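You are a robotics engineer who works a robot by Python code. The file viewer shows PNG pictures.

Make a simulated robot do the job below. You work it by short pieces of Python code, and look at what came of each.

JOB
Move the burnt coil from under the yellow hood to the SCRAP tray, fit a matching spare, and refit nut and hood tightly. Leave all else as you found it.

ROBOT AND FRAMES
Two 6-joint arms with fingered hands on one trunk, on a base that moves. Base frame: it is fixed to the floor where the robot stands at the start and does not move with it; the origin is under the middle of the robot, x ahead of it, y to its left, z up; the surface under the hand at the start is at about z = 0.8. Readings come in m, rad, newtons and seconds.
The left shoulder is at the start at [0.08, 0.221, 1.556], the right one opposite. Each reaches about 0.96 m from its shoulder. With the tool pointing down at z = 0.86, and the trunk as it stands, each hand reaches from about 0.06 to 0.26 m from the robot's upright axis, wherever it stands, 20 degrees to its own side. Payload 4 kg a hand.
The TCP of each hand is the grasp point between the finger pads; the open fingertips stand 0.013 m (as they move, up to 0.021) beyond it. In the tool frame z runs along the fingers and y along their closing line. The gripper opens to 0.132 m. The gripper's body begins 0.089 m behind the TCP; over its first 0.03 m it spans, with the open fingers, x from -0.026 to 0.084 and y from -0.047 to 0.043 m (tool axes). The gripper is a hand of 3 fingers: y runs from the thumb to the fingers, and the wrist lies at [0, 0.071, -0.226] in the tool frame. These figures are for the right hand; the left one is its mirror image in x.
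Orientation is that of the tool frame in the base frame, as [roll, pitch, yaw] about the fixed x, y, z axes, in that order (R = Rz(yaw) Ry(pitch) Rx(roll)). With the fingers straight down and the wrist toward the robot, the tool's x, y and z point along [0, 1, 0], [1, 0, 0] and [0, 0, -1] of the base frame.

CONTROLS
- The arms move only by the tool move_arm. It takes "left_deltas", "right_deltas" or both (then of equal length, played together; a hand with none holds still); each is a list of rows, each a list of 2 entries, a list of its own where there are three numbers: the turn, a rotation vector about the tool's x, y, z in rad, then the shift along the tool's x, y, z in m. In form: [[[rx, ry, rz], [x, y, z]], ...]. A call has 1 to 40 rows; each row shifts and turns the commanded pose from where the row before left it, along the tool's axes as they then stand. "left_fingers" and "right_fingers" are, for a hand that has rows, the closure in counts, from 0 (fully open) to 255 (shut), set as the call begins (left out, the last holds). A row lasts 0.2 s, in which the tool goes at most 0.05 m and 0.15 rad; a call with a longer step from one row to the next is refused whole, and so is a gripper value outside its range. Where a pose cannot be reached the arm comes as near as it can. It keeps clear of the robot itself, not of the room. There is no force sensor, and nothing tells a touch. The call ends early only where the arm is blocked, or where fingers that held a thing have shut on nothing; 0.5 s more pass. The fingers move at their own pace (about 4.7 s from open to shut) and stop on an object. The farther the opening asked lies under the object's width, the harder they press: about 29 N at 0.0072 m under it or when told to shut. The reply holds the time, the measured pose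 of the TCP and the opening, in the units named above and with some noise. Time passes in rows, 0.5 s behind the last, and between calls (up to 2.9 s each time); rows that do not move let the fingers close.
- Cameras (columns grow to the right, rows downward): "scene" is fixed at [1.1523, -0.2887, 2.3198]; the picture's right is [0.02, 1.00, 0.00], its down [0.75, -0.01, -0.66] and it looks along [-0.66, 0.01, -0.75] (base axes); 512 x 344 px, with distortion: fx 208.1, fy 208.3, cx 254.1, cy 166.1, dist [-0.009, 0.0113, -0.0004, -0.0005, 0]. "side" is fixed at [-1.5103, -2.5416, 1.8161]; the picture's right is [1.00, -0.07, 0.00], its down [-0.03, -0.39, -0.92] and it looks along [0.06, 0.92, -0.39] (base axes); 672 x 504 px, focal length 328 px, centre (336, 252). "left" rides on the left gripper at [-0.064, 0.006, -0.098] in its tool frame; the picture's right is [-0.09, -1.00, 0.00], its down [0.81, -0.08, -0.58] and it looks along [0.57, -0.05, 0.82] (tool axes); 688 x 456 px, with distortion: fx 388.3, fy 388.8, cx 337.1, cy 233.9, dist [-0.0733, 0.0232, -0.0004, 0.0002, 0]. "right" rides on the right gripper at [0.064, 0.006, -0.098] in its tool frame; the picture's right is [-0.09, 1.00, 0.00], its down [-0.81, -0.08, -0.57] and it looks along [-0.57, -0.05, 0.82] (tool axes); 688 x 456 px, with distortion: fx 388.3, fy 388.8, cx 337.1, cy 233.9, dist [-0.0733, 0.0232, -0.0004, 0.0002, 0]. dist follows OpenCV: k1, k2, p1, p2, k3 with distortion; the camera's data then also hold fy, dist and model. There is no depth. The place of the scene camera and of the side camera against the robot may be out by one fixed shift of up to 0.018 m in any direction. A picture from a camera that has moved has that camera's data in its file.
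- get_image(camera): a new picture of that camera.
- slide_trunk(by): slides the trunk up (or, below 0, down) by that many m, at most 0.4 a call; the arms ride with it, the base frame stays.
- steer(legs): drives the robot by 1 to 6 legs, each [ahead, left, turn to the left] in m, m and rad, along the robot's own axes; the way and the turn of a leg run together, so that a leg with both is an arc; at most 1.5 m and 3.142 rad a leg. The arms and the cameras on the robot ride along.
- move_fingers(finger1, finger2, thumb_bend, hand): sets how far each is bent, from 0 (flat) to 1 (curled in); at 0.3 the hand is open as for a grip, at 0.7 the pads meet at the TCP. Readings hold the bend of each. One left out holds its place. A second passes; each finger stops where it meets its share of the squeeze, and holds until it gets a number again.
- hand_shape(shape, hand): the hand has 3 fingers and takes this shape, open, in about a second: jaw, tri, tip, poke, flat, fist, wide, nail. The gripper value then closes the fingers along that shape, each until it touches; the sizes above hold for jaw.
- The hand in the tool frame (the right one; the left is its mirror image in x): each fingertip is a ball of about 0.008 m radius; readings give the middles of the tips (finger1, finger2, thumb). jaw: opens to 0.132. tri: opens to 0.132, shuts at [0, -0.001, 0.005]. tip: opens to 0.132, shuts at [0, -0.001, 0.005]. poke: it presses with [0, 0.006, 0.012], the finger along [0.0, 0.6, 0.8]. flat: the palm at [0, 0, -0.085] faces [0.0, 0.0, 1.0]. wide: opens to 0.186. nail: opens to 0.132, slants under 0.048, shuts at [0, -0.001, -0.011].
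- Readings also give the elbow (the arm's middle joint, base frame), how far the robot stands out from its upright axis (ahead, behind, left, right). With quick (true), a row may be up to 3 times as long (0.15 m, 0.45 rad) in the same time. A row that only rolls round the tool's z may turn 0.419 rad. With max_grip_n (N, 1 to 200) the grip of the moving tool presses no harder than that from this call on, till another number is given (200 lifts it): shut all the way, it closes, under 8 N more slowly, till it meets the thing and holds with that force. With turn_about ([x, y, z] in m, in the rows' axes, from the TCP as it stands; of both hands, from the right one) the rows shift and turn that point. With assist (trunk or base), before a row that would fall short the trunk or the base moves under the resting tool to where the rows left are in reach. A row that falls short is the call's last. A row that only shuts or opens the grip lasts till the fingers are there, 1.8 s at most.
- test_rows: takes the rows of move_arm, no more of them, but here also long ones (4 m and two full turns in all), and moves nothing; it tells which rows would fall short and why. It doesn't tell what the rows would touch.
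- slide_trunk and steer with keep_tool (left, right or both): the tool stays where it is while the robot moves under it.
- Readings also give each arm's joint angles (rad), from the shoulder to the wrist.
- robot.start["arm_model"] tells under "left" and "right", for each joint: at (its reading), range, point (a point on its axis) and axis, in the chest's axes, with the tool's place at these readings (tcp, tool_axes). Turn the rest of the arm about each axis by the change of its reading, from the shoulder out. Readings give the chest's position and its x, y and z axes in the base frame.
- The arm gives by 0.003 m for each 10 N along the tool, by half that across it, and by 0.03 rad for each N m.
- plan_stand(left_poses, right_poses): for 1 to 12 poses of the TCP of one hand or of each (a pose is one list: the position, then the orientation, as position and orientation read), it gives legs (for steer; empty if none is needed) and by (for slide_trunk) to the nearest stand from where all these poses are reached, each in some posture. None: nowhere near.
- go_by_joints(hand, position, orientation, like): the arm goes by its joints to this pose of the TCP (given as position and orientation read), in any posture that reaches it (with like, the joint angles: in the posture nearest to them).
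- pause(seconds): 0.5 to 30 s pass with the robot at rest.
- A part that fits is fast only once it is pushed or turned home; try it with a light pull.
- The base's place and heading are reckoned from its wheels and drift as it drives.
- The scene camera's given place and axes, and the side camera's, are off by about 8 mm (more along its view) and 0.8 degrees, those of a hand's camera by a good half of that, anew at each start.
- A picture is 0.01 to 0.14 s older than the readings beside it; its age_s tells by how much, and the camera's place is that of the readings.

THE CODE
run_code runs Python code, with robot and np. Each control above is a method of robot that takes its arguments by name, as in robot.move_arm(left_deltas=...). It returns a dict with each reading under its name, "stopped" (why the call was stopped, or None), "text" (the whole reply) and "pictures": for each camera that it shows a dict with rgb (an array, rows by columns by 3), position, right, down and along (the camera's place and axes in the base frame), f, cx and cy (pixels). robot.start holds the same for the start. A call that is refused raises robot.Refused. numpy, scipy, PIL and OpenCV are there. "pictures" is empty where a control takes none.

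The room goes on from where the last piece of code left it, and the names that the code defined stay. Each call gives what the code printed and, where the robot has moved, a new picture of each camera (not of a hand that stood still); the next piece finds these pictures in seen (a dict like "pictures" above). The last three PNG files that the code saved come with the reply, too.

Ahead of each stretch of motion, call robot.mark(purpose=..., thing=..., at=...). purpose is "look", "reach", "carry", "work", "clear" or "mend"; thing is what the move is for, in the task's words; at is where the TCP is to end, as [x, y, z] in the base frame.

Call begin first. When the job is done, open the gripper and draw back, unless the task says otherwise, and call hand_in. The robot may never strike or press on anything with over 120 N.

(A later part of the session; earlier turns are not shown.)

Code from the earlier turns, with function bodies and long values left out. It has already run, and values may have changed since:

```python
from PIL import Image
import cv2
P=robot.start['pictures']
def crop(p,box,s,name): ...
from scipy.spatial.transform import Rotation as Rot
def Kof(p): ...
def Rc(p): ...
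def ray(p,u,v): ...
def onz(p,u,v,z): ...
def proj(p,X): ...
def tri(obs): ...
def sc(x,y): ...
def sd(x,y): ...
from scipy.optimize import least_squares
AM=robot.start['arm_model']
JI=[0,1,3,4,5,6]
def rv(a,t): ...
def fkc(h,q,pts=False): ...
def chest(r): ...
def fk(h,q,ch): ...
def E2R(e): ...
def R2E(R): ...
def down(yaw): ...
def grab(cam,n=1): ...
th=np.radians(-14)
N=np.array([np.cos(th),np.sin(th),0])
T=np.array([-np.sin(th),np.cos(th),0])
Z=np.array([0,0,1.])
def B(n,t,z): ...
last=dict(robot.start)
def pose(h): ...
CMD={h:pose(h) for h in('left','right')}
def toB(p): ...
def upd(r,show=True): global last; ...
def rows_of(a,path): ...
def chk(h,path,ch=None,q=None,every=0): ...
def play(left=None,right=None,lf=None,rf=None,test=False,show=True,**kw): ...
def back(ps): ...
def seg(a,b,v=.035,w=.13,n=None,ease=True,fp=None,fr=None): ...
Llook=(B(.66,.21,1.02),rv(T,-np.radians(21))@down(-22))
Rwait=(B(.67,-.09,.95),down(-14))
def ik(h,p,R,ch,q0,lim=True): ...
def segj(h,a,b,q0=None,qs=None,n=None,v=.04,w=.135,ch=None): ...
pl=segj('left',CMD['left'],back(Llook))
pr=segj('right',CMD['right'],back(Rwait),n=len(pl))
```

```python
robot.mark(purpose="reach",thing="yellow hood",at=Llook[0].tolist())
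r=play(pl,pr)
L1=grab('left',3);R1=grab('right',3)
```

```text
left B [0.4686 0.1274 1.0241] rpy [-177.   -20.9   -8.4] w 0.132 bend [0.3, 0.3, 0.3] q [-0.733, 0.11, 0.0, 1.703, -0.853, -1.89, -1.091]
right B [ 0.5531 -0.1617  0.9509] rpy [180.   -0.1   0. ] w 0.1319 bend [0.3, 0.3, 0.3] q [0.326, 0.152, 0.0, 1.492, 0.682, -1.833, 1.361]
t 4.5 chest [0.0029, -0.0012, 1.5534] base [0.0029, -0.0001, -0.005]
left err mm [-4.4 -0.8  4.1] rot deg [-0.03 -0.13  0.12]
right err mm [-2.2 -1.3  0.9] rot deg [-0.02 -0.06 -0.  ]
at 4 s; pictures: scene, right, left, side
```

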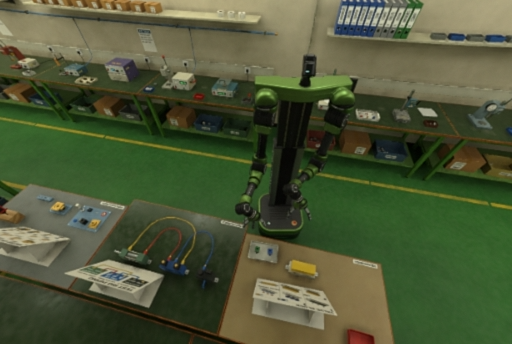

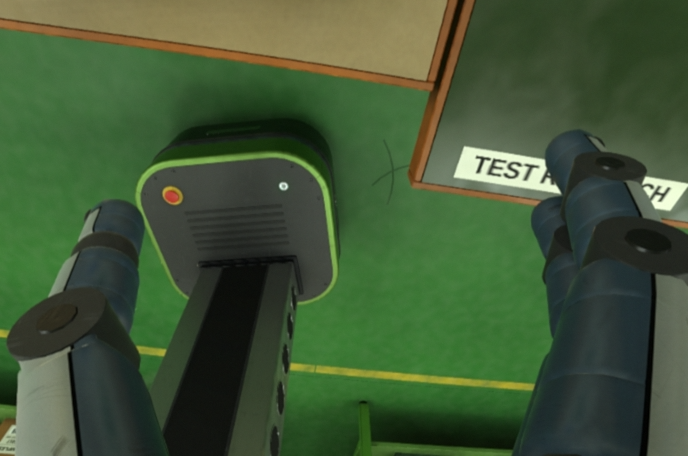

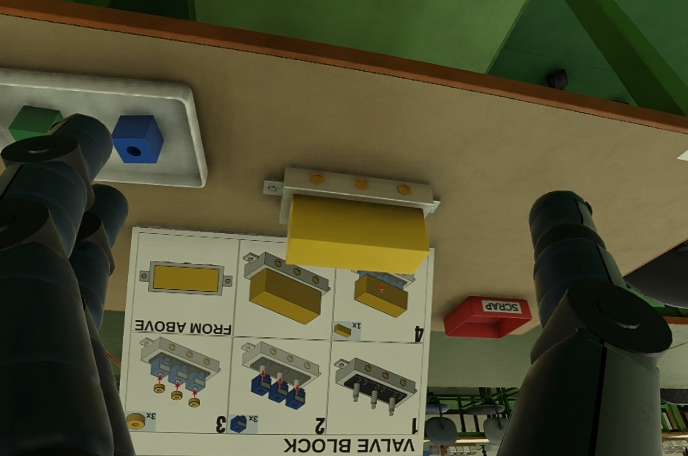

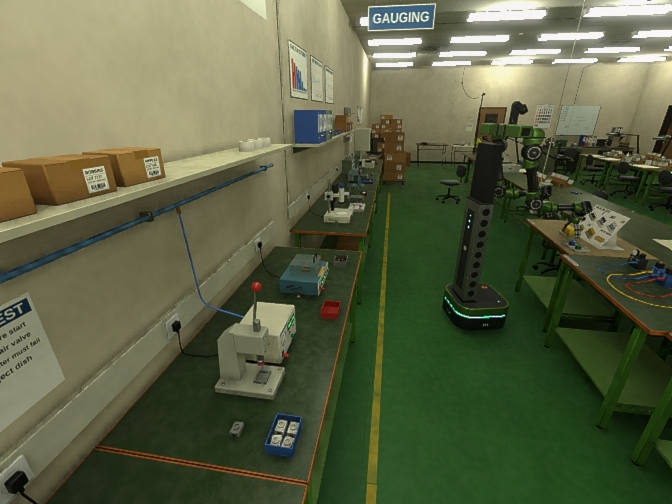

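```python
L1=grab('left',6)
def crop(p,box,s,name,rot=False,grid=0,gamma=1):
    a=p['rgb'] if isinstance(p,dict) else p
    if gamma!=1: a=(255*(a/255.)**gamma).astype(np.uint8)
    im=Image.fromarray(a).crop(box)
    im=im.resize((int(im.width*s),int(im.height*s)),Image.BICUBIC)
    if grid:
        from PIL import ImageDraw
        d=ImageDraw.Draw(im)
        for x in range((box[0]//grid+1)*grid,box[2],grid):
            X=(x-box[0]+.5)*s;d.line([(X,0),(X,8)],fill='cyan');d.text((X+2,8),str(x),fill='cyan')
        for y in range((box[1]//grid+1)*grid,box[3],grid):
            Y=(y-box[1]+.5)*s;d.line([(0,Y),(8,Y)],fill='cyan');d.text((10,Y-4),str(y),fill='cyan')
    if rot: im=im.rotate(180)
    im.save(name)
crop(L1,(110,150,450,456),4,'a.png',rot=True,gamma=.8)
crop(L1,(0,60,220,200),4,'b.png',rot=True,gamma=.8)
print(toB(L1['position']))
for z in(.78,.8):
  print(z,'edge',toB(onz(L1,0,0,z)),toB(onz(L1,400,60,z)),toB(onz(L1,680,112,z)),'R',toB(onz(R1,0,27,z)),toB(onz(R1,433,90,z)),toB(onz(R1,410,185,z)))
print('corner',tri([(R1,433,90),(P['right'],187,138)]),tri([(R1,463,146),(P['right'],143,174)]))
for z in(.25,.3): print('base front',onz(R1,230,152,z),onz(R1,135,195,z),onz(R1,335,200,z))
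print(onz(R1,250,120,.03))
```

```text
[0.3749 0.1065 1.0914]
0.78 edge [ 0.5582 -0.1157  0.78  ] [0.5527 0.2048 0.78  ] [0.5462 0.5104 0.78  ] R [0.5581 0.0573 0.78  ] [ 0.5586 -0.2269  0.78  ] [ 0.4857 -0.2297  0.78  ]
0.8 edge [ 0.5464 -0.1014  0.8   ] [0.5413 0.1984 0.8   ] [0.5352 0.4845 0.8   ] R [0.5624 0.0417 0.8   ] [ 0.5629 -0.2213  0.8   ] [ 0.4954 -0.2239  0.8   ]
corner (array([ 0.4932, -0.3505,  0.8021]), [array([-0.,  0.]), array([-0.1, -0. ])]) (array([ 0.4563, -0.371 ,  0.8067]), [array([ 0., -0.]), array([-0.1, -0. ])])
base front [ 0.2473 -0.0313  0.25  ] [0.164 0.224 0.25 ] [ 0.1044 -0.25    0.25  ]
base front [ 0.267  -0.0479  0.3   ] [0.1889 0.1914 0.3   ] [ 0.133  -0.2529  0.3   ]
[ 0.2452 -0.0341  0.03  ]
at 4 s; pictures: a.png, b.png
```

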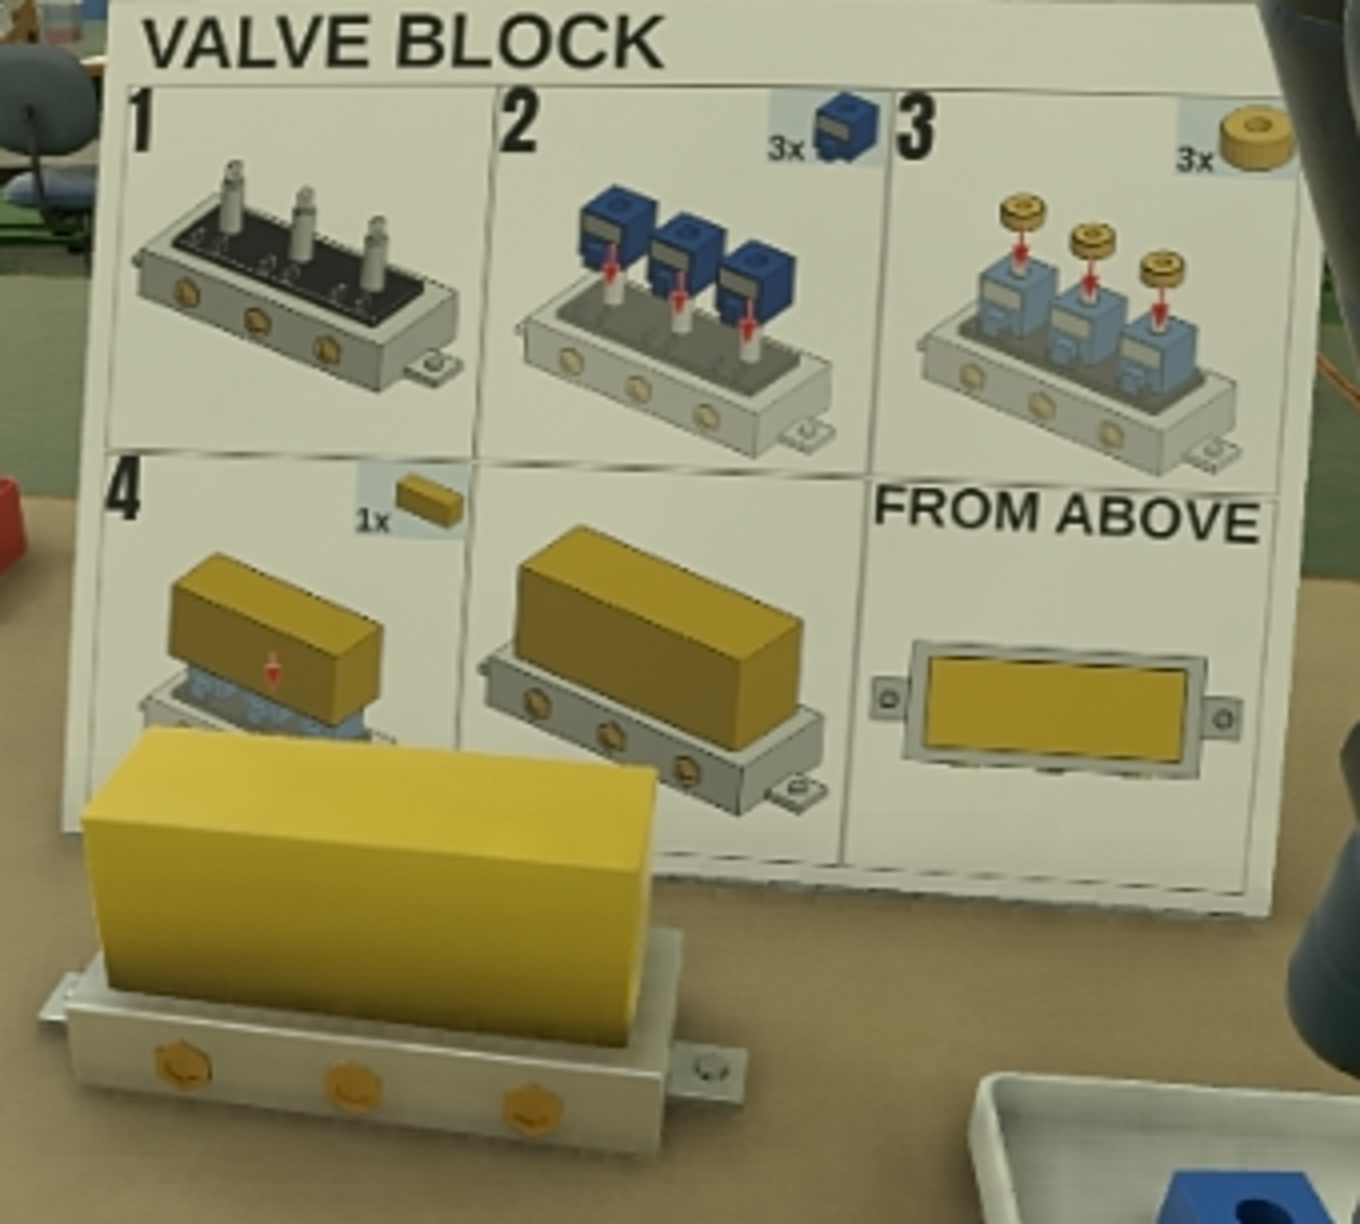

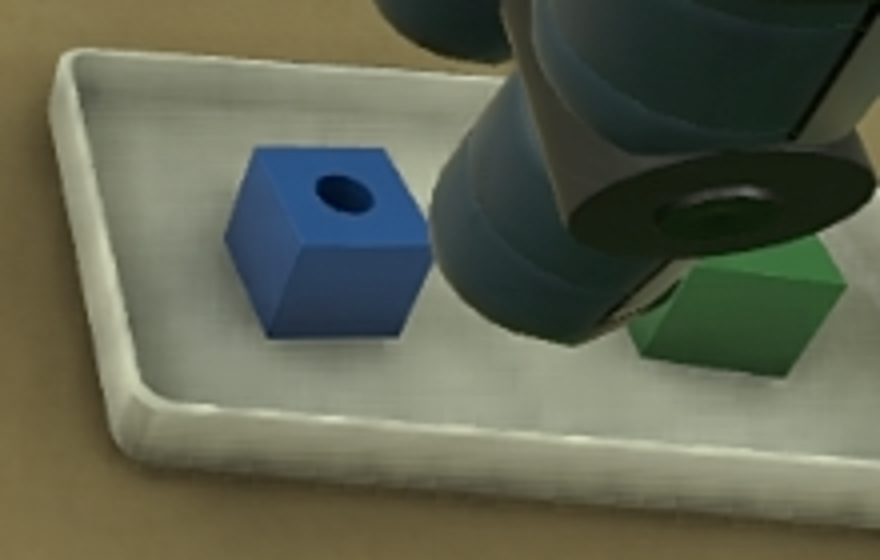

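```python
print('scrap',[toB(onz(L1,u,v,z)) for u,v,z in[(468,295,.8),(527,299,.8),(470,315,.835),(532,319,.835),(444,334,.835),(500,338,.835)]])
print('hood',[toB(onz(L1,u,v,z)) for u,v,z in[(287,240,.88),(429,251,.88),(286,263,.88),(413,273,.88),(285,168,.8),(430,185,.8),(293,194,.825),(423,209,.825)]])
print('blue',toB(onz(L1,133.5,151,.835)))
def best(h,p,R,ch):
    o=[]
    for q6 in(-2.5,-1,1,2.5):
        for q4 in(-.5,.5):
            q,e=ik(h,p,R,ch,[0,.4,0,1.1,q4,-1.2,q6]);o.append((round(e,4),q))
    return min(o,key=lambda x:x[0])
for n0,t0_,dz in[(.17,.2,-.07),(.17,.2,-.2),(.2,.24,-.07),(.2,.24,-.2),(.2,.24,-.3)]:
    ch=(B(n0,t0_,1.556+dz),rv(Z,th));print(n0,t0_,dz)
    for y in(76,-14,-60,-104):
        print('  ',y,[(tl,best('left',B(1.03,.57,.84),rv(T,-np.radians(tl))@down(y),ch)[0]) for tl in(0,15,30,45)])
```

```text
scrap [array([0.9555, 0.4731, 0.8   ]), array([0.9558, 0.5968, 0.8   ]), array([0.9641, 0.474 , 0.835 ]), array([0.9674, 0.6044, 0.835 ]), array([1.065, 0.47 , 0.835]), array([1.0746, 0.602 , 0.835 ])]
hood [array([0.7036, 0.1263, 0.88  ]), array([0.6992, 0.2763, 0.88  ]), array([0.7503, 0.1296, 0.88  ]), array([0.7492, 0.2772, 0.88  ]), array([0.6859, 0.1181, 0.8   ]), array([0.6837, 0.2839, 0.8   ]), array([0.6977, 0.1292, 0.825 ]), array([0.6977, 0.2771, 0.825 ])]
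blue [ 0.6499 -0.0207  0.835 ]
0.17 0.2 -0.07
   76 [(0, np.float64(0.1975)), (15, np.float64(0.1561)), (30, np.float64(0.12)), (45, np.float64(0.0919))]
   -14 [(0, np.float64(0.1471)), (15, np.float64(0.1135)), (30, np.float64(0.0882)), (45, np.float64(0.0752))]
   -60 [(0, np.float64(0.117)), (15, np.float64(0.0895)), (30, np.float64(0.0737)), (45, np.float64(0.0734))]
   -104 [(0, np.float64(0.11)), (15, np.float64(0.0853)), (30, np.float64(0.074)), (45, np.float64(0.0787))]
0.17 0.2 -0.2
   76 [(0, np.float64(0.155)), (15, np.float64(0.1101)), (30, np.float64(0.0685)), (45, np.float64(0.0329))]
   -14 [(0, np.float64(0.0987)), (15, np.float64(0.0594)), (30, np.float64(0.0263)), (45, np.float64(0.004))]
   -60 [(0, np.float64(0.0645)), (15, np.float64(0.0292)), (30, np.float64(0.0039)), (45, np.float64(0.0))]
   -104 [(0, np.float64(0.0564)), (15, np.float64(0.0234)), (30, np.float64(0.0025)), (45, np.float64(0.0001))]
0.2 0.24 -0.07
   76 [(0, np.float64(0.1713)), (15, np.float64(0.1291)), (30, np.float64(0.0919)), (45, np.float64(0.0629))]
   -14 [(0, np.float64(0.1221)), (15, np.float64(0.0876)), (30, np.float64(0.0618)), (45, np.float64(0.0489))]
   -60 [(0, np.float64(0.0905)), (15, np.float64(0.0621)), (30, np.float64(0.0463)), (45, np.float64(0.0472))]
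   -104 [(0, np.float64(0.0815)), (15, np.float64(0.0561)), (30, np.float64(0.0449)), (45, np.float64(0.0513))]
0.2 0.24 -0.2
   76 [(0, np.float64(0.1281)), (15, np.float64(0.0823)), (30, np.float64(0.0396)), (45, np.float64(0.0025))]
   -14 [(0, np.float64(0.0731)), (15, np.float64(0.0329)), (30, np.float64(0.0)), (45, np.float64(0.0))]
   -60 [(0, np.float64(0.0373)), (15, np.float64(0.0008)), (30, np.float64(0.0)), (45, np.float64(0.0))]
   -104 [(0, np.float64(0.027)), (15, np.float64(0.0)), (30, np.float64(0.0)), (45, np.float64(0.0))]
0.2 0.24 -0.3
   76 [(0, np.float64(0.1056)), (15, np.float64(0.0582)), (30, np.float64(0.0127)), (45, np.float64(0.0))]
   -14 [(0, np.float64(0.0475)), (15, np.float64(0.0043)), (30, np.float64(0.0)), (45, np.float64(0.0))]
   -60 [(0, np.float64(0.0098)), (15, np.float64(0.0)), (30, np.float64(0.0)), (45, np.float64(0.0))]
   -104 [(0, np.float64(0.0)), (15, np.float64(0.0)), (30, np.float64(0.0)), (45, np.float64(0.0))]
at 4 s; pictures: none, as the robot has not moved
```

```python
x0,y0,h0=last['robot x, y, heading']
d=rv(Z,-h0)@(B(.19,.21,0)-np.array([x0,y0,0]));a=th
V=np.array([[np.sin(a)/a,-(1-np.cos(a))/a],[(1-np.cos(a))/a,np.sin(a)/a]]);u=np.linalg.solve(V,d[:2]);print(u,a)
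robot.mark(purpose="reach",thing="yellow hood",at=B(.68,.22,1.02).tolist())
r=upd(robot.steer(legs=[[float(u[0]),float(u[1]),float(a)]]))
print(r['text'])
CMD={h:pose(h) for h in('left','right')}
L2=grab('left',6);R2=grab('right',6)
```

```text
[0.2109 0.1865] -0.24434609527920614
left B [0.6696 0.2183 1.0257] rpy [-176.9  -21.1  -22.5] w 0.132 bend [0.3, 0.3, 0.3] q [-0.733, 0.108, 0.0, 1.705, -0.853, -1.892, -1.091]
right B [ 0.6817 -0.0812  0.9514] rpy [180.   -0.2 -13.7] w 0.1319 bend [0.3, 0.3, 0.3] q [0.326, 0.15, 0.0, 1.497, 0.682, -1.834, 1.363]
t 7.2 chest [0.2318, 0.1565, 1.5562] base [0.2299, 0.1559, -0.237]
clock: 7.2
left_position: [0.7025, 0.0498, 1.0257]
left_orientation: [-3.087, -0.369, -0.392]
left_grip_width: 0.132
left_shape: jaw
left_bend: [0.3, 0.3, 0.3]
left_fingertips: [[-0.0122, 0.0736, 0.0046], [0.0116, 0.0732, 0.0051], [-0.0005, -0.0753, 0.0041]]
left_joint angles: [-0.733, 0.108, 0.0, 1.705, -0.853, -1.892, -1.091]
left_elbow: [0.4048, 0.2886, 1.1865]
right_position: [0.6418, -0.2437, 0.9514]
right_orientation: [3.141, -0.004, -0.239]
right_grip_width: 0.1319
right_shape: jaw
right_bend: [0.3, 0.3, 0.3]
right_fingertips: [[0.0119, 0.0747, 0.0048], [-0.0117, 0.0743, 0.0046], [-0.0006, -0.0753, 0.0039]]
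right_joint angles: [0.326, 0.15, 0.0, 1.497, 0.682, -1.834, 1.363]
right_elbow: [0.3324, -0.1262, 1.1895]
trunk travel left (down, up): [-0.808, 0.032]
robot x, y, heading: [0.2299, 0.1559, -0.237]
stands out: [0.585, 0.29, 0.32, 0.422]
chest position: [0.2318, 0.1565, 1.5562]
chest axes: [[0.971, -0.2389, -0.0015], [0.2389, 0.971, 0.0011], [0.0012, -0.0014, 1.0]]
at 7 s; pictures: scene, right, left, side
```

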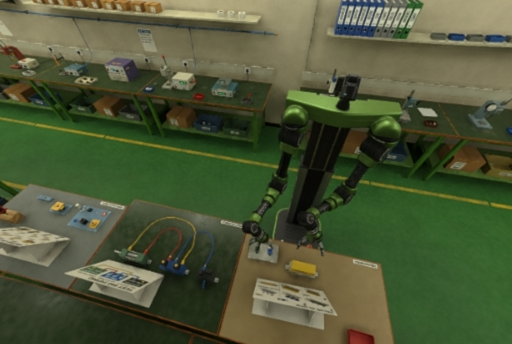

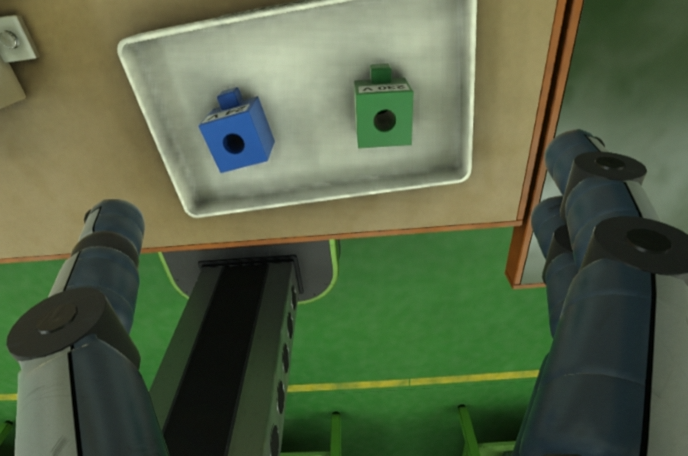

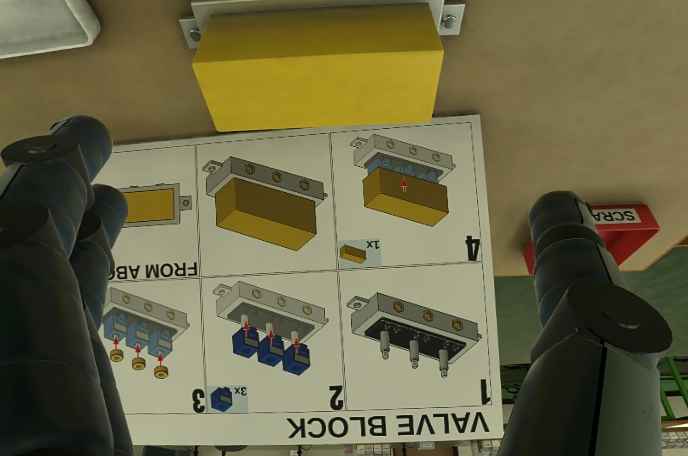

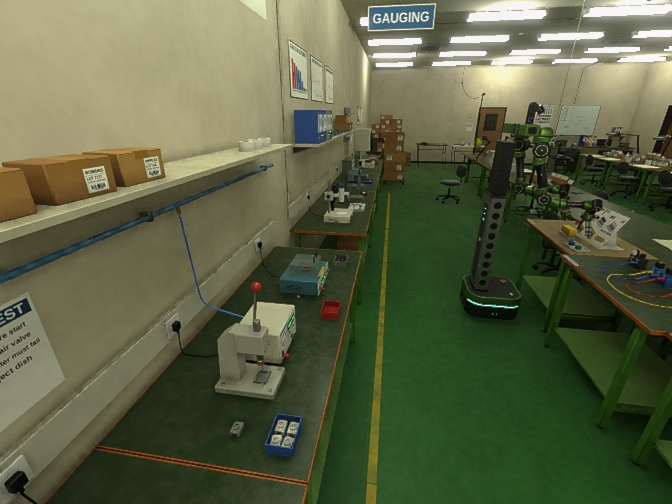

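```python
crop(L2,(90,270,500,420),4,'a.png',rot=True,gamma=.7)
crop(L2,(170,0,480,145),5,'b.png',grid=10)
crop(R2,(180,50,430,185),6,'c.png',grid=10)
```

```text
at 7 s; pictures: a.png, b.png, c.png
```

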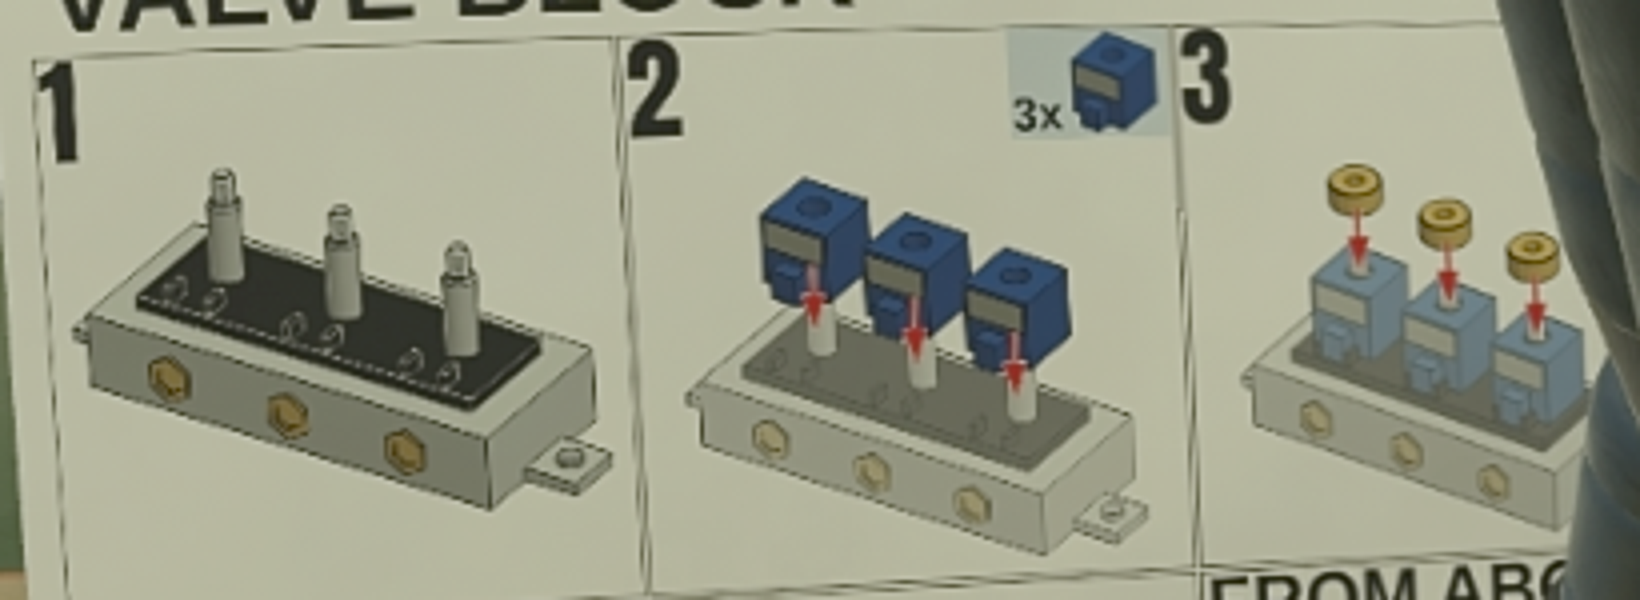

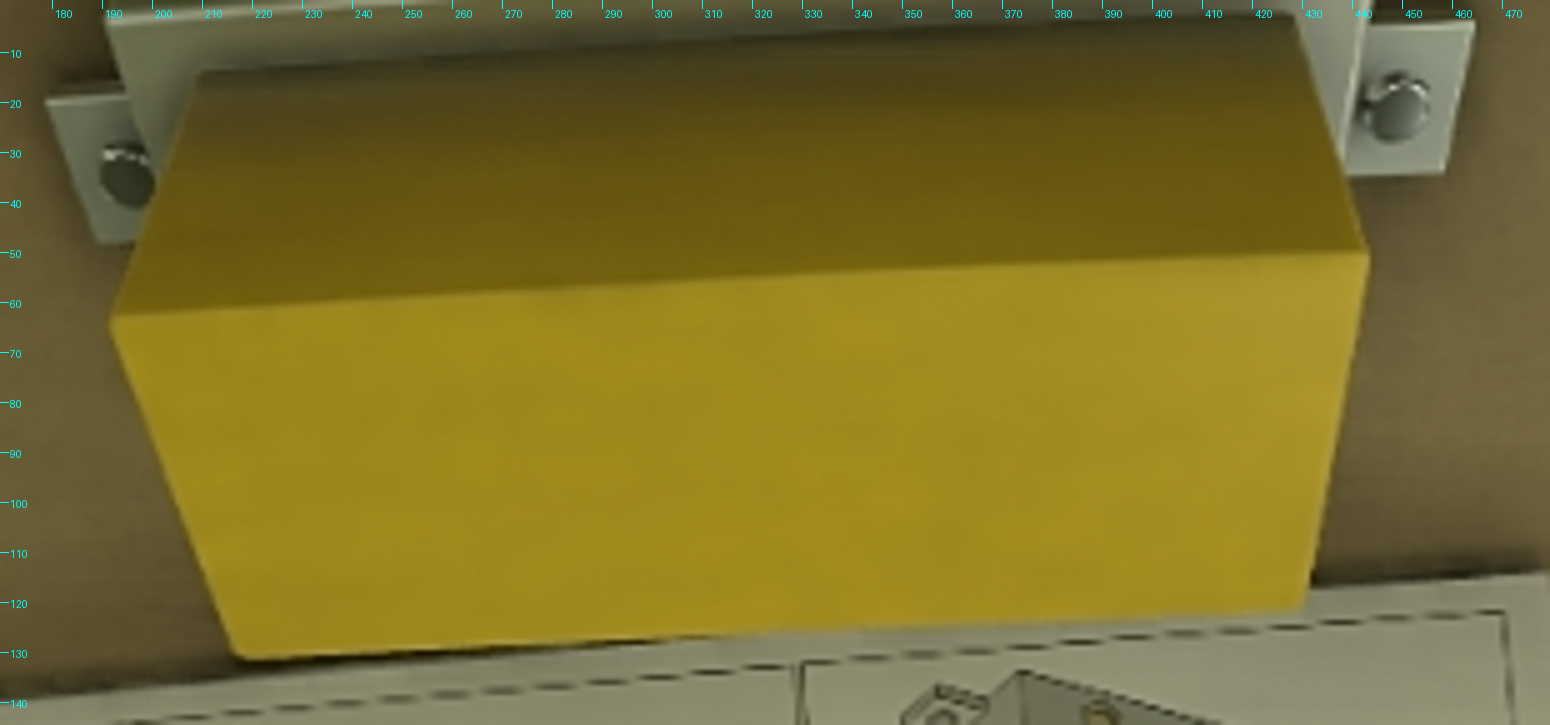

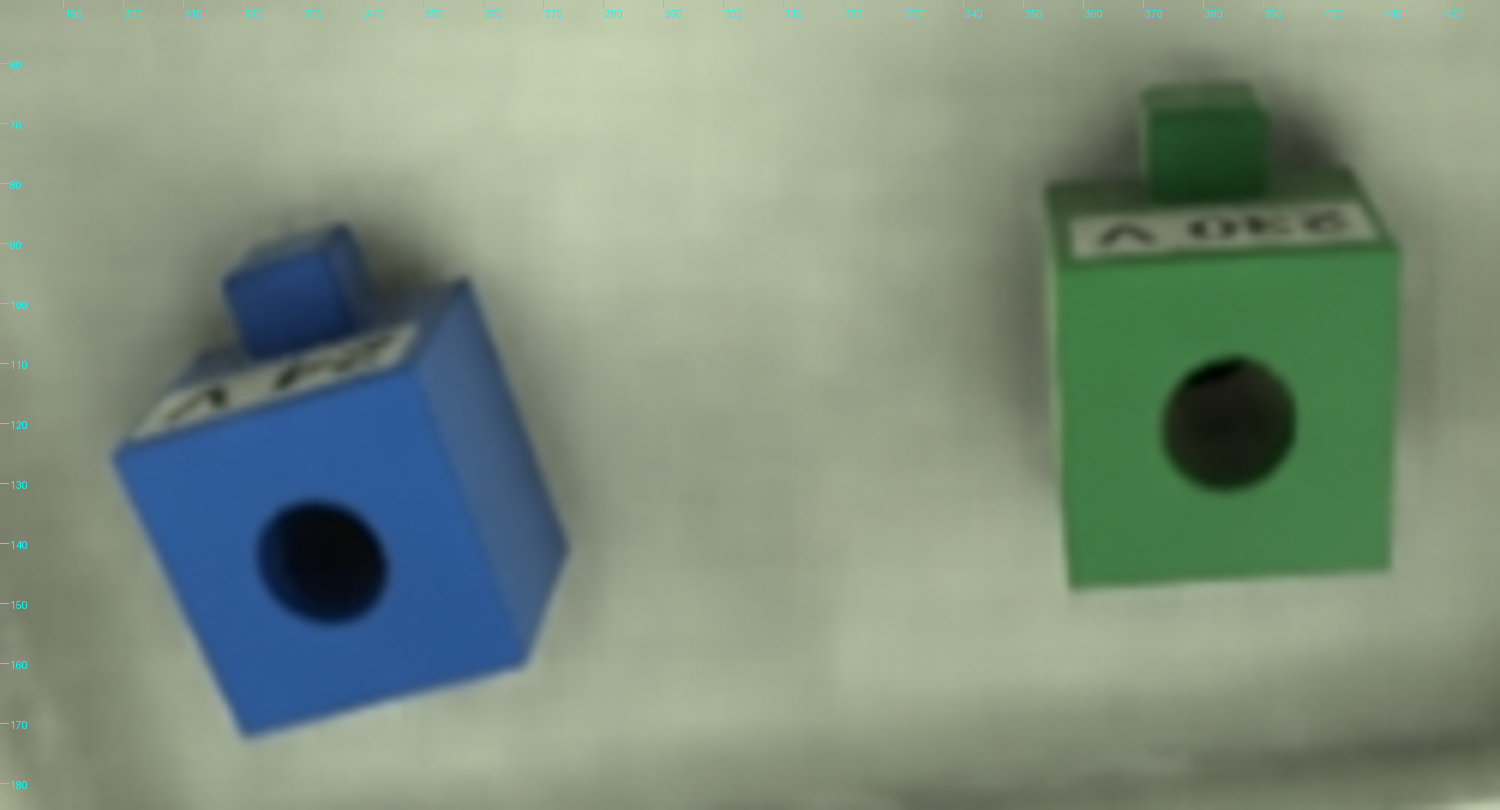

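```python
HO={'tfr':[(L1,288.25,238.5),(L2,191.5,63.5)],'tfl':[(L1,428.75,251),(L2,443.3,49.7)],'tbl':[(L1,412.5,273.25),(L2,430.1,121.5)],'tbr':[(L1,285.25,263.5),(L2,216.7,131.5)],'bfr':[(L1,292.5,194),(L2,209.3,14.5)],'bfl':[(L1,422.25,208.5),(L2,427.7,2.3)]}
for k,o in HO.items():
    X,e=tri(o);print(k,toB(X),e)
print('blue',[toB(x) if i==0 else x for i,x in enumerate(tri([(L1,133.3,151),(R2,233.2,143.2)]))])
c0,Rch=chest(last)
for dz in(0,-.03,-.06,-.1):
    ch=(c0+dz*Z,Rch);print('dz',dz)
    for t in(.158,.203,.248):
        ok=[]
        for sgn in(1,-1):
            q=[0,.6,0,.9,0,-1.9,0]
            for y in range(0,200,10):
                q,e=ik('right',B(.728,t,.872),down(106+sgn*y),ch,q)
                ok.append((106+sgn*y,e<.0005,q[3],q[5]))
        ok.sort();print('  ',t,'bad',[y for y,g,_,_ in ok if not g],'min q3',round(min(x[2] for x in ok),2),'min q5',round(min(x[3] for x in ok),2))
    for nm,p,y in[('hood',B(.725,.203,.86),-104),('hood up',B(.725,.203,.95),-104),('park',B(.69,.47,.835),-104),('spare',B(.65,-.02,.83),91),('spare up',B(.65,-.02,.9),91),('coilL',B(.728,.248,.855),-104)]:
        e,q=best('left',p,down(y),ch);print('   ',nm,e,q[JI].round(2))
```

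```text
tfr [0.7073 0.1291 0.8742] [array([ 1.4, -1.1]), array([-2. ,  2.2])]
tfl [0.7063 0.2823 0.8746] [array([ 2.1, -0.5]), array([-3.6,  1.9])]
tbl [0.7633 0.2843 0.8719] [array([ 1. , -0.3]), array([-1.6,  0.9])]
tbr [0.7614 0.1299 0.874 ] [array([ 0.4, -0.4]), array([-0.5,  0.6])]
bfr [0.7055 0.1306 0.8172] [array([ 1.3, -0.9]), array([-1.7,  1.8])]
bfl [0.7047 0.2821 0.8178] [array([ 1.6, -0.4]), array([-2.5,  1.5])]
blue [array([ 0.6604, -0.0207,  0.8278]), [array([4.8, 2.5]), array([7.4, 2.6])]]
dz 0
   0.158 bad [-84, 66, 76, 86, 96, 106, 106, 116, 126, 276, 286, 296] min q3 0.23 min q5 -1.69
   0.203 bad [-84, 46, 56, 66, 76, 86, 96, 106, 106, 116, 126, 136, 146, 286, 296] min q3 0.23 min q5 -1.68
   0.248 bad [-84, -74, 36, 46, 56, 66, 76, 86, 96, 106, 106, 116, 126, 136, 146, 156, 166, 176, 286, 296] min q3 0.23 min q5 -1.67
    hood 0.0 [-0.53  0.25  1.08 -0.48 -0.76 -2.36]
    hood up 0.0 [-0.53  0.2   1.42 -0.38 -1.03 -2.52]
    park 0.0 [ 0.11  0.    1.32  0.12 -0.63  2.96]
    spare 0.0693 [-0.77  0.77  0.23  0.59 -1.32  0.78]
    spare up 0.034 [-0.76  0.85  0.23  0.58 -1.45  0.84]
    coilL 0.0 [-0.43  0.2   1.13 -0.41 -0.73 -2.49]
dz -0.03
   0.158 bad [-84, 276, 286, 296] min q3 0.55 min q5 -1.91
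   0.203 bad [-84, 86, 96, 106, 106, 116, 276, 286, 296] min q3 0.23 min q5 -1.78
   0.248 bad [-84, -74, 56, 66, 76, 86, 96, 106, 106, 116, 126, 136, 146, 156, 286, 296] min q3 0.23 min q5 -1.74
    hood 0.0 [-0.53  0.22  1.21 -0.44 -0.86 -2.43]
    hood up 0.0 [-0.53  0.2   1.51 -0.37 -1.11 -2.56]
    park 0.0 [ 0.11 -0.03  1.44  0.11 -0.72  2.97]
    spare 0.0536 [-0.77  0.8   0.23  0.59 -1.37  0.8 ]
    spare up 0.0203 [-0.76  0.89  0.23  0.58 -1.5   0.86]
    coilL 0.0 [-0.43  0.17  1.26 -0.37 -0.82 -2.54]
dz -0.06
   0.158 bad [-84, 66, 76, 86, 96, 106, 106, 116, 126, 276, 286, 296] min q3 0.67 min q5 -2.01
   0.203 bad [-84, -74, 276, 286, 296] min q3 0.61 min q5 -1.98
   0.248 bad [-84, -74, 96, 106, 106, 116, 286, 296] min q3 0.23 min q5 -1.83
    hood 0.0 [-0.53  0.21  1.32 -0.41 -0.94 -2.48]
    hood up 0.0 [-0.53  0.2   1.59 -0.35 -1.19 -2.59]
    park 0.0 [ 0.11 -0.04  1.55  0.1  -0.81  2.99]
    spare 0.0388 [-0.76  0.84  0.23  0.58 -1.43  0.83]
    spare up 0.0076 [-0.76  0.93  0.23  0.58 -1.56  0.89]
    coilL 0.0 [-0.43  0.16  1.37 -0.35 -0.91 -2.58]
dz -0.1
   0.158 bad [-84, 46, 56, 66, 76, 86, 96, 106, 106, 116, 126, 136, 146, 276, 286, 296] min q3 0.5 min q5 -2.01
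   0.203 bad [-84, -74, 56, 66, 76, 86, 96, 106, 106, 116, 126, 136, 146, 276, 286, 296] min q3 0.5 min q5 -2.01
   0.248 bad [-84, -74, 76, 86, 96, 106, 106, 116, 126, 136, 286, 296] min q3 0.5 min q5 -2.01
    hood 0.0 [-0.53  0.2   1.45 -0.38 -1.05 -2.53]
    hood up 0.0 [-0.53  0.22  1.69 -0.34 -1.29 -2.63]
    park 0.0 [ 0.11 -0.06  1.68  0.09 -0.93  3.  ]
    spare 0.0203 [-0.76  0.89  0.23  0.58 -1.5   0.86]
    spare up 0.0 [-0.76  0.82  0.55  0.59 -1.75  1.01]
    coilL 0.0 [-0.43  0.15  1.5  -0.32 -1.02 -2.63]
at 7 s; pictures: none, as the robot has not moved
```

```python
g=(B(.735,.206,.925),down(-104))
pl=segj('left',CMD['left'],g);chk('left',pl);print(toB(np.array([p for p,_ in pl])))
robot.mark(purpose="reach",thing="yellow hood",at=B(.735,.206,.855).tolist())
r=play(pl,lf=80)
L3=grab('left',6);print(last['left_fingertips'])
```

```text
left n 14 worst 0.0 qmin [-0.72  0.12  1.31 -0.83 -1.85 -2.5 ] qmax [-0.51  0.22  1.67 -0.39 -0.94 -1.14] end [-0.51  0.22  1.31 -0.39 -0.94 -2.5 ]
[[0.671  0.215  1.0199]
 [0.6734 0.2092 1.0089]
 [0.6757 0.2045 0.9987]
 [0.6781 0.2009 0.9891]
 [0.6808 0.1983 0.9803]
 [0.684  0.1967 0.972 ]
 [0.6878 0.196  0.9642]
 [0.6924 0.196  0.957 ]
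 [0.6979 0.1967 0.9502]
 [0.7044 0.198  0.9438]
 [0.7118 0.1998 0.9378]
 [0.7203 0.202  0.9323]
 [0.7299 0.2046 0.9273]
 [0.735  0.206  0.925 ]]
left B [0.7341 0.207  0.9245] rpy [ 179.9   -0.2 -104. ] w 0.0892 bend [0.43, 0.43, 0.43] q [-0.511, 0.206, 0.0, 1.346, -0.391, -0.955, -2.505]
right B [ 0.6822 -0.0814  0.9516] rpy [180.   -0.1 -13.7] w 0.1319 bend [0.3, 0.3, 0.3] q [0.326, 0.15, 0.0, 1.497, 0.682, -1.834, 1.363]
t 10.3 chest [0.2323, 0.1559, 1.5561] base [0.2298, 0.1558, -0.237]
left err mm [-0.9  1.  -0.5] rot deg [-0.17  0.09  0.01]
[[-0.0122, 0.0528, 0.0056], [0.0117, 0.0532, 0.005], [-0.0002, -0.0539, 0.0042]]
at 10 s; pictures: scene, left, side
```

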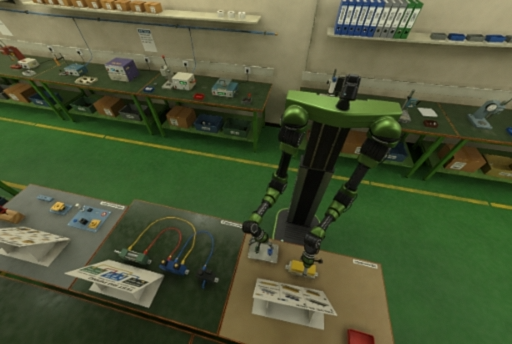

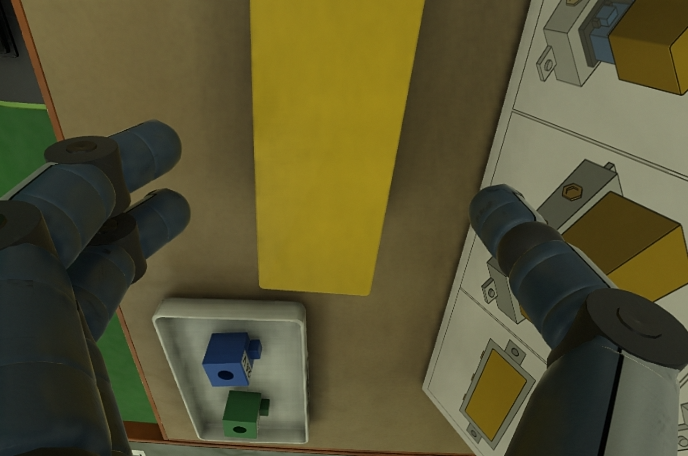

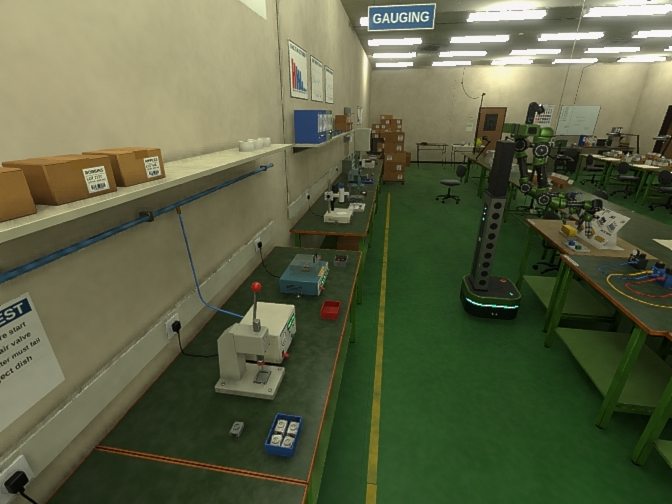

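```python
def mount(p,h):
    tp,tR=pose(h);return tR.T@(p['position']-tp),tR.T@Rc(p)
print(mount(L3,'left'));print(mount(R2,'right'))
def tips_overlay(p,h,name,s=2):
    tp,tR=pose(h);im=cv2.resize((255*(p['rgb']/255.)**.6).astype(np.uint8),None,fx=s,fy=s,interpolation=cv2.INTER_CUBIC)
    for t in last[h+'_fingertips']+[[0,0,0]]:
        X=tp+tR@np.array(t);d=X-p['position'];dist=np.linalg.norm(d);d/=dist
        a=np.cross(d,[0,0,1]);a/=np.linalg.norm(a);b=np.cross(d,a);rr=.008 if any(t) else .001
        pts=proj(p,[X+rr*(np.cos(k)*a+np.sin(k)*b) for k in np.linspace(0,6.283,40)])
        cv2.polylines(im,[np.round(((pts+.5)*s-.5)*16).astype(np.int32)],True,(255,0,0),1,cv2.LINE_AA,4)
    Image.fromarray(im).save(name)
tips_overlay(L3,'left','a.png');tips_overlay(R2,'right','b.png')
crop(L3,(180,260,400,450),5,'c.png',grid=10)
for k,o in{'tfr':[(L3,260.5,288),(L2,191.5,63.5)],'tbr':[(L3,369.5,295),(L2,216.7,131.5)]}.items():
    X,e=tri(o);print(k,toB(X),e)
```

```text
(array([-0.0638,  0.0055, -0.0987]), array([[-0.0919,  0.816 ,  0.5707],
       [-0.9957, -0.0757, -0.0521],
       [ 0.0007, -0.5731,  0.8195]]))
(array([ 0.0631,  0.0062, -0.0982]), array([[-0.0945, -0.8144, -0.5726],
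       [ 0.9956, -0.0767, -0.0552],
       [ 0.001 , -0.5753,  0.8179]]))
tfr [0.7025 0.1333 0.8795] [array([0.3, 0.6]), array([ 0.4, -0.4])]
tbr [0.7582 0.1318 0.8771] [array([0.1, 0.1]), array([ 0., -0.])]
at 10 s; pictures: a.png, b.png, c.png
```

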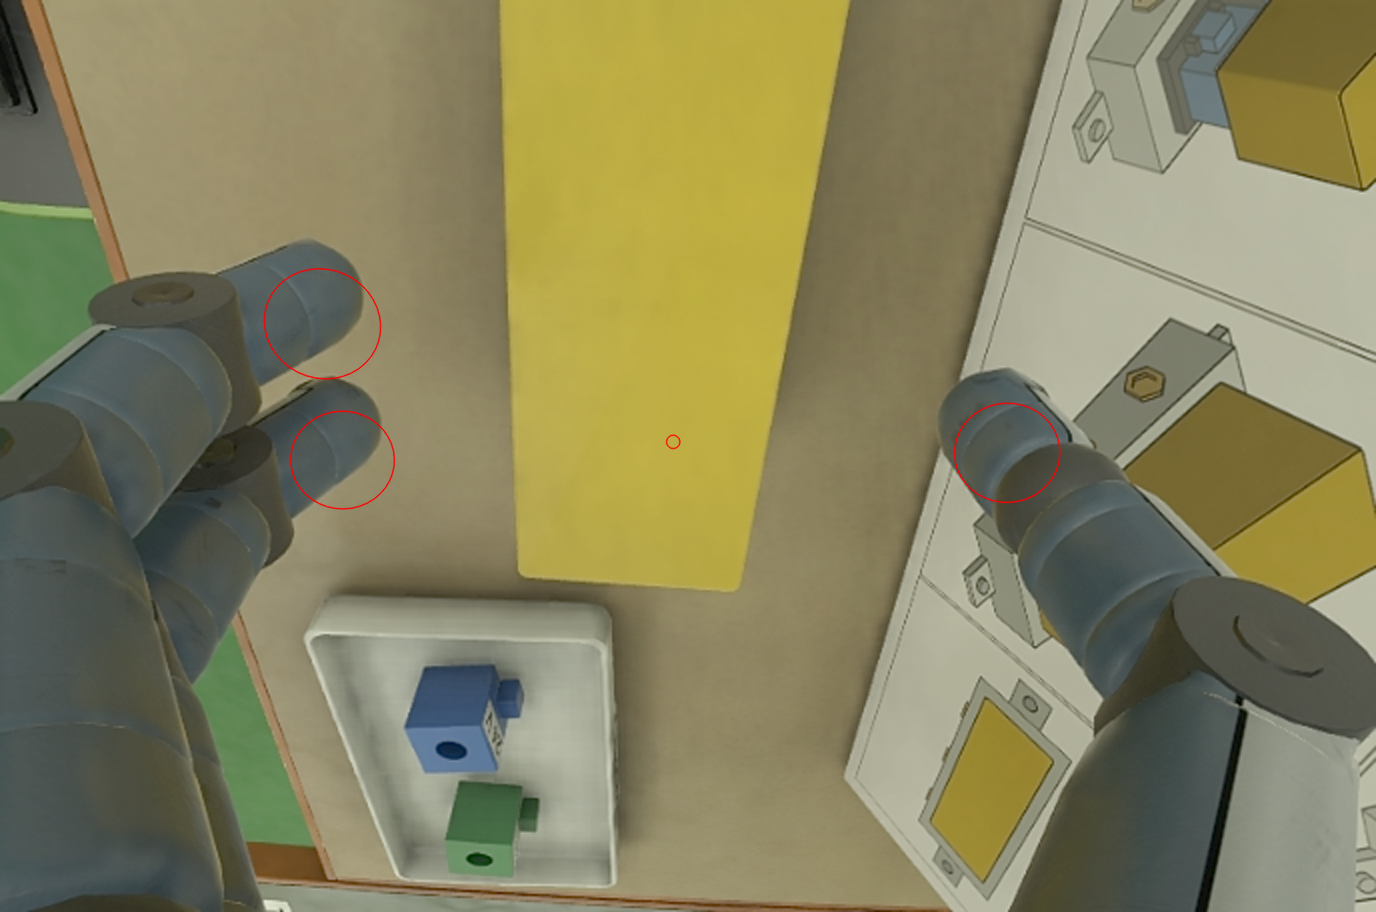

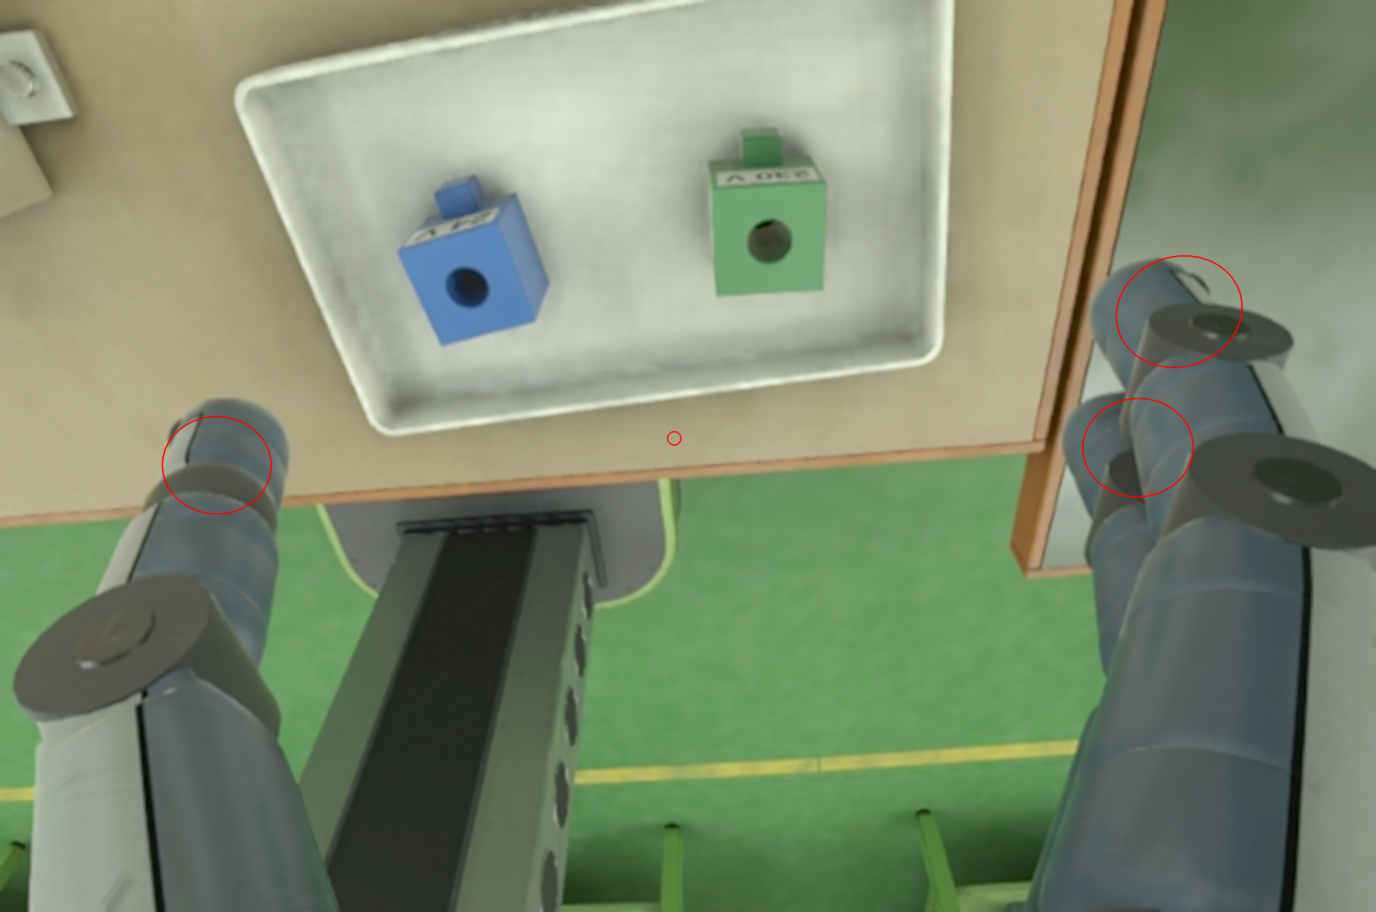

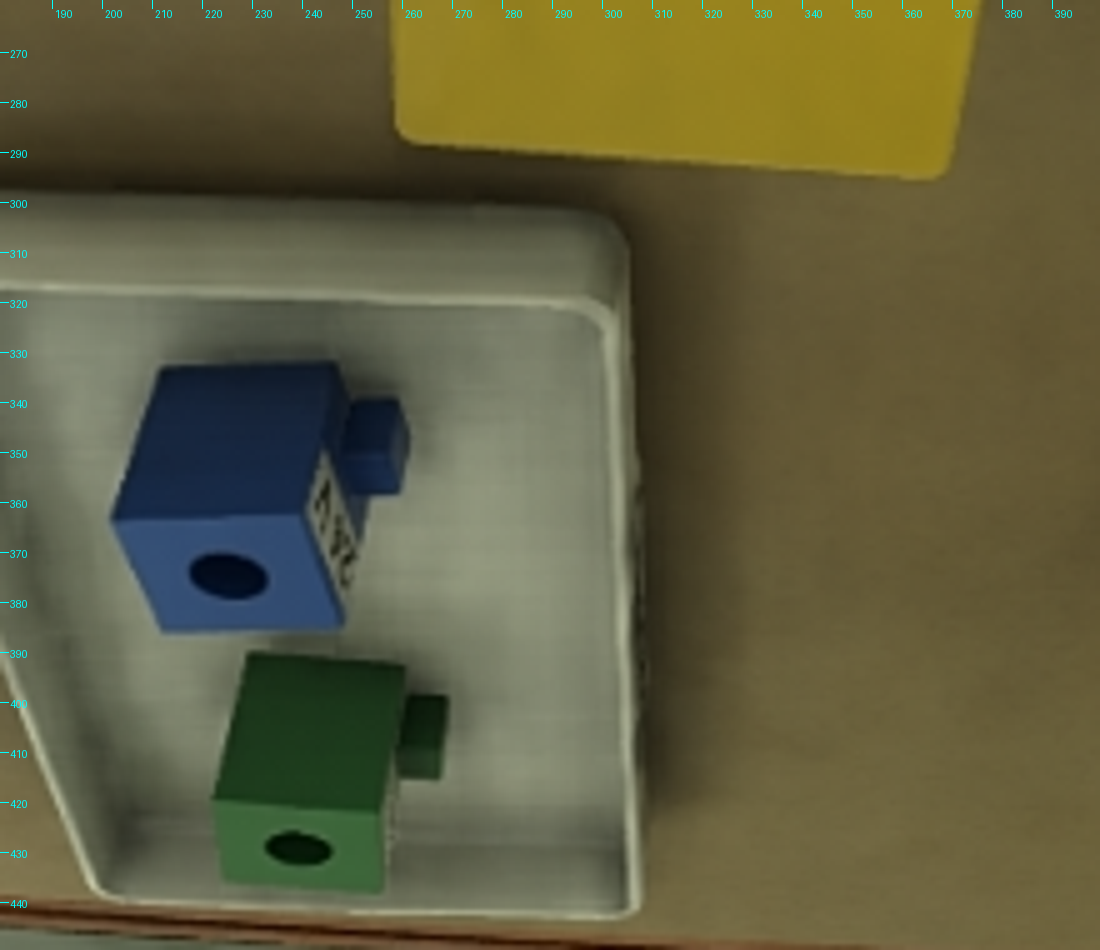

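```python
V={'L0':P['left'],'L1':L1,'L2':L2,'L3':L3,'R0':P['right'],'R1':R1,'R2':R2}
# card plane from rough points
a,_=tri([(L1,433.5,247.5),(L2,480,114)]);b,_=tri([(L1,132,226.5),(L3,422.5,388)]);c,_=tri([(L1,325,434),(L2,345.5,410)])
print(toB(a),toB(b),toB(c))
ex=(b-a)/np.linalg.norm(b-a);ey=c-a-ex*((c-a)@ex);ey/=np.linalg.norm(ey)
def rect(p,o,ex,ey,w,h,res):
    xs,ys=np.meshgrid(np.arange(w)*res,np.arange(h)*res)
    X=o+xs.reshape(-1,1)*ex+ys.reshape(-1,1)*ey
    uv=proj(p,X).astype(np.float32).reshape(h,w,2)
    return cv2.remap(p['rgb'],uv[...,0],uv[...,1],cv2.INTER_CUBIC),uv
o=a+ey*.32
ims={k:rect(V[k],o,ex,-ey,600,440,.00075) for k in('L1','L2','L3')}
Image.fromarray(np.hstack([ims[k][0] for k in ims])).save('a.png')
```

```text
[0.8288 0.3556 0.7877] [ 0.8491 -0.078   0.7892] [0.9878 0.2146 1.0259]
at 10 s; pictures: a.png
```

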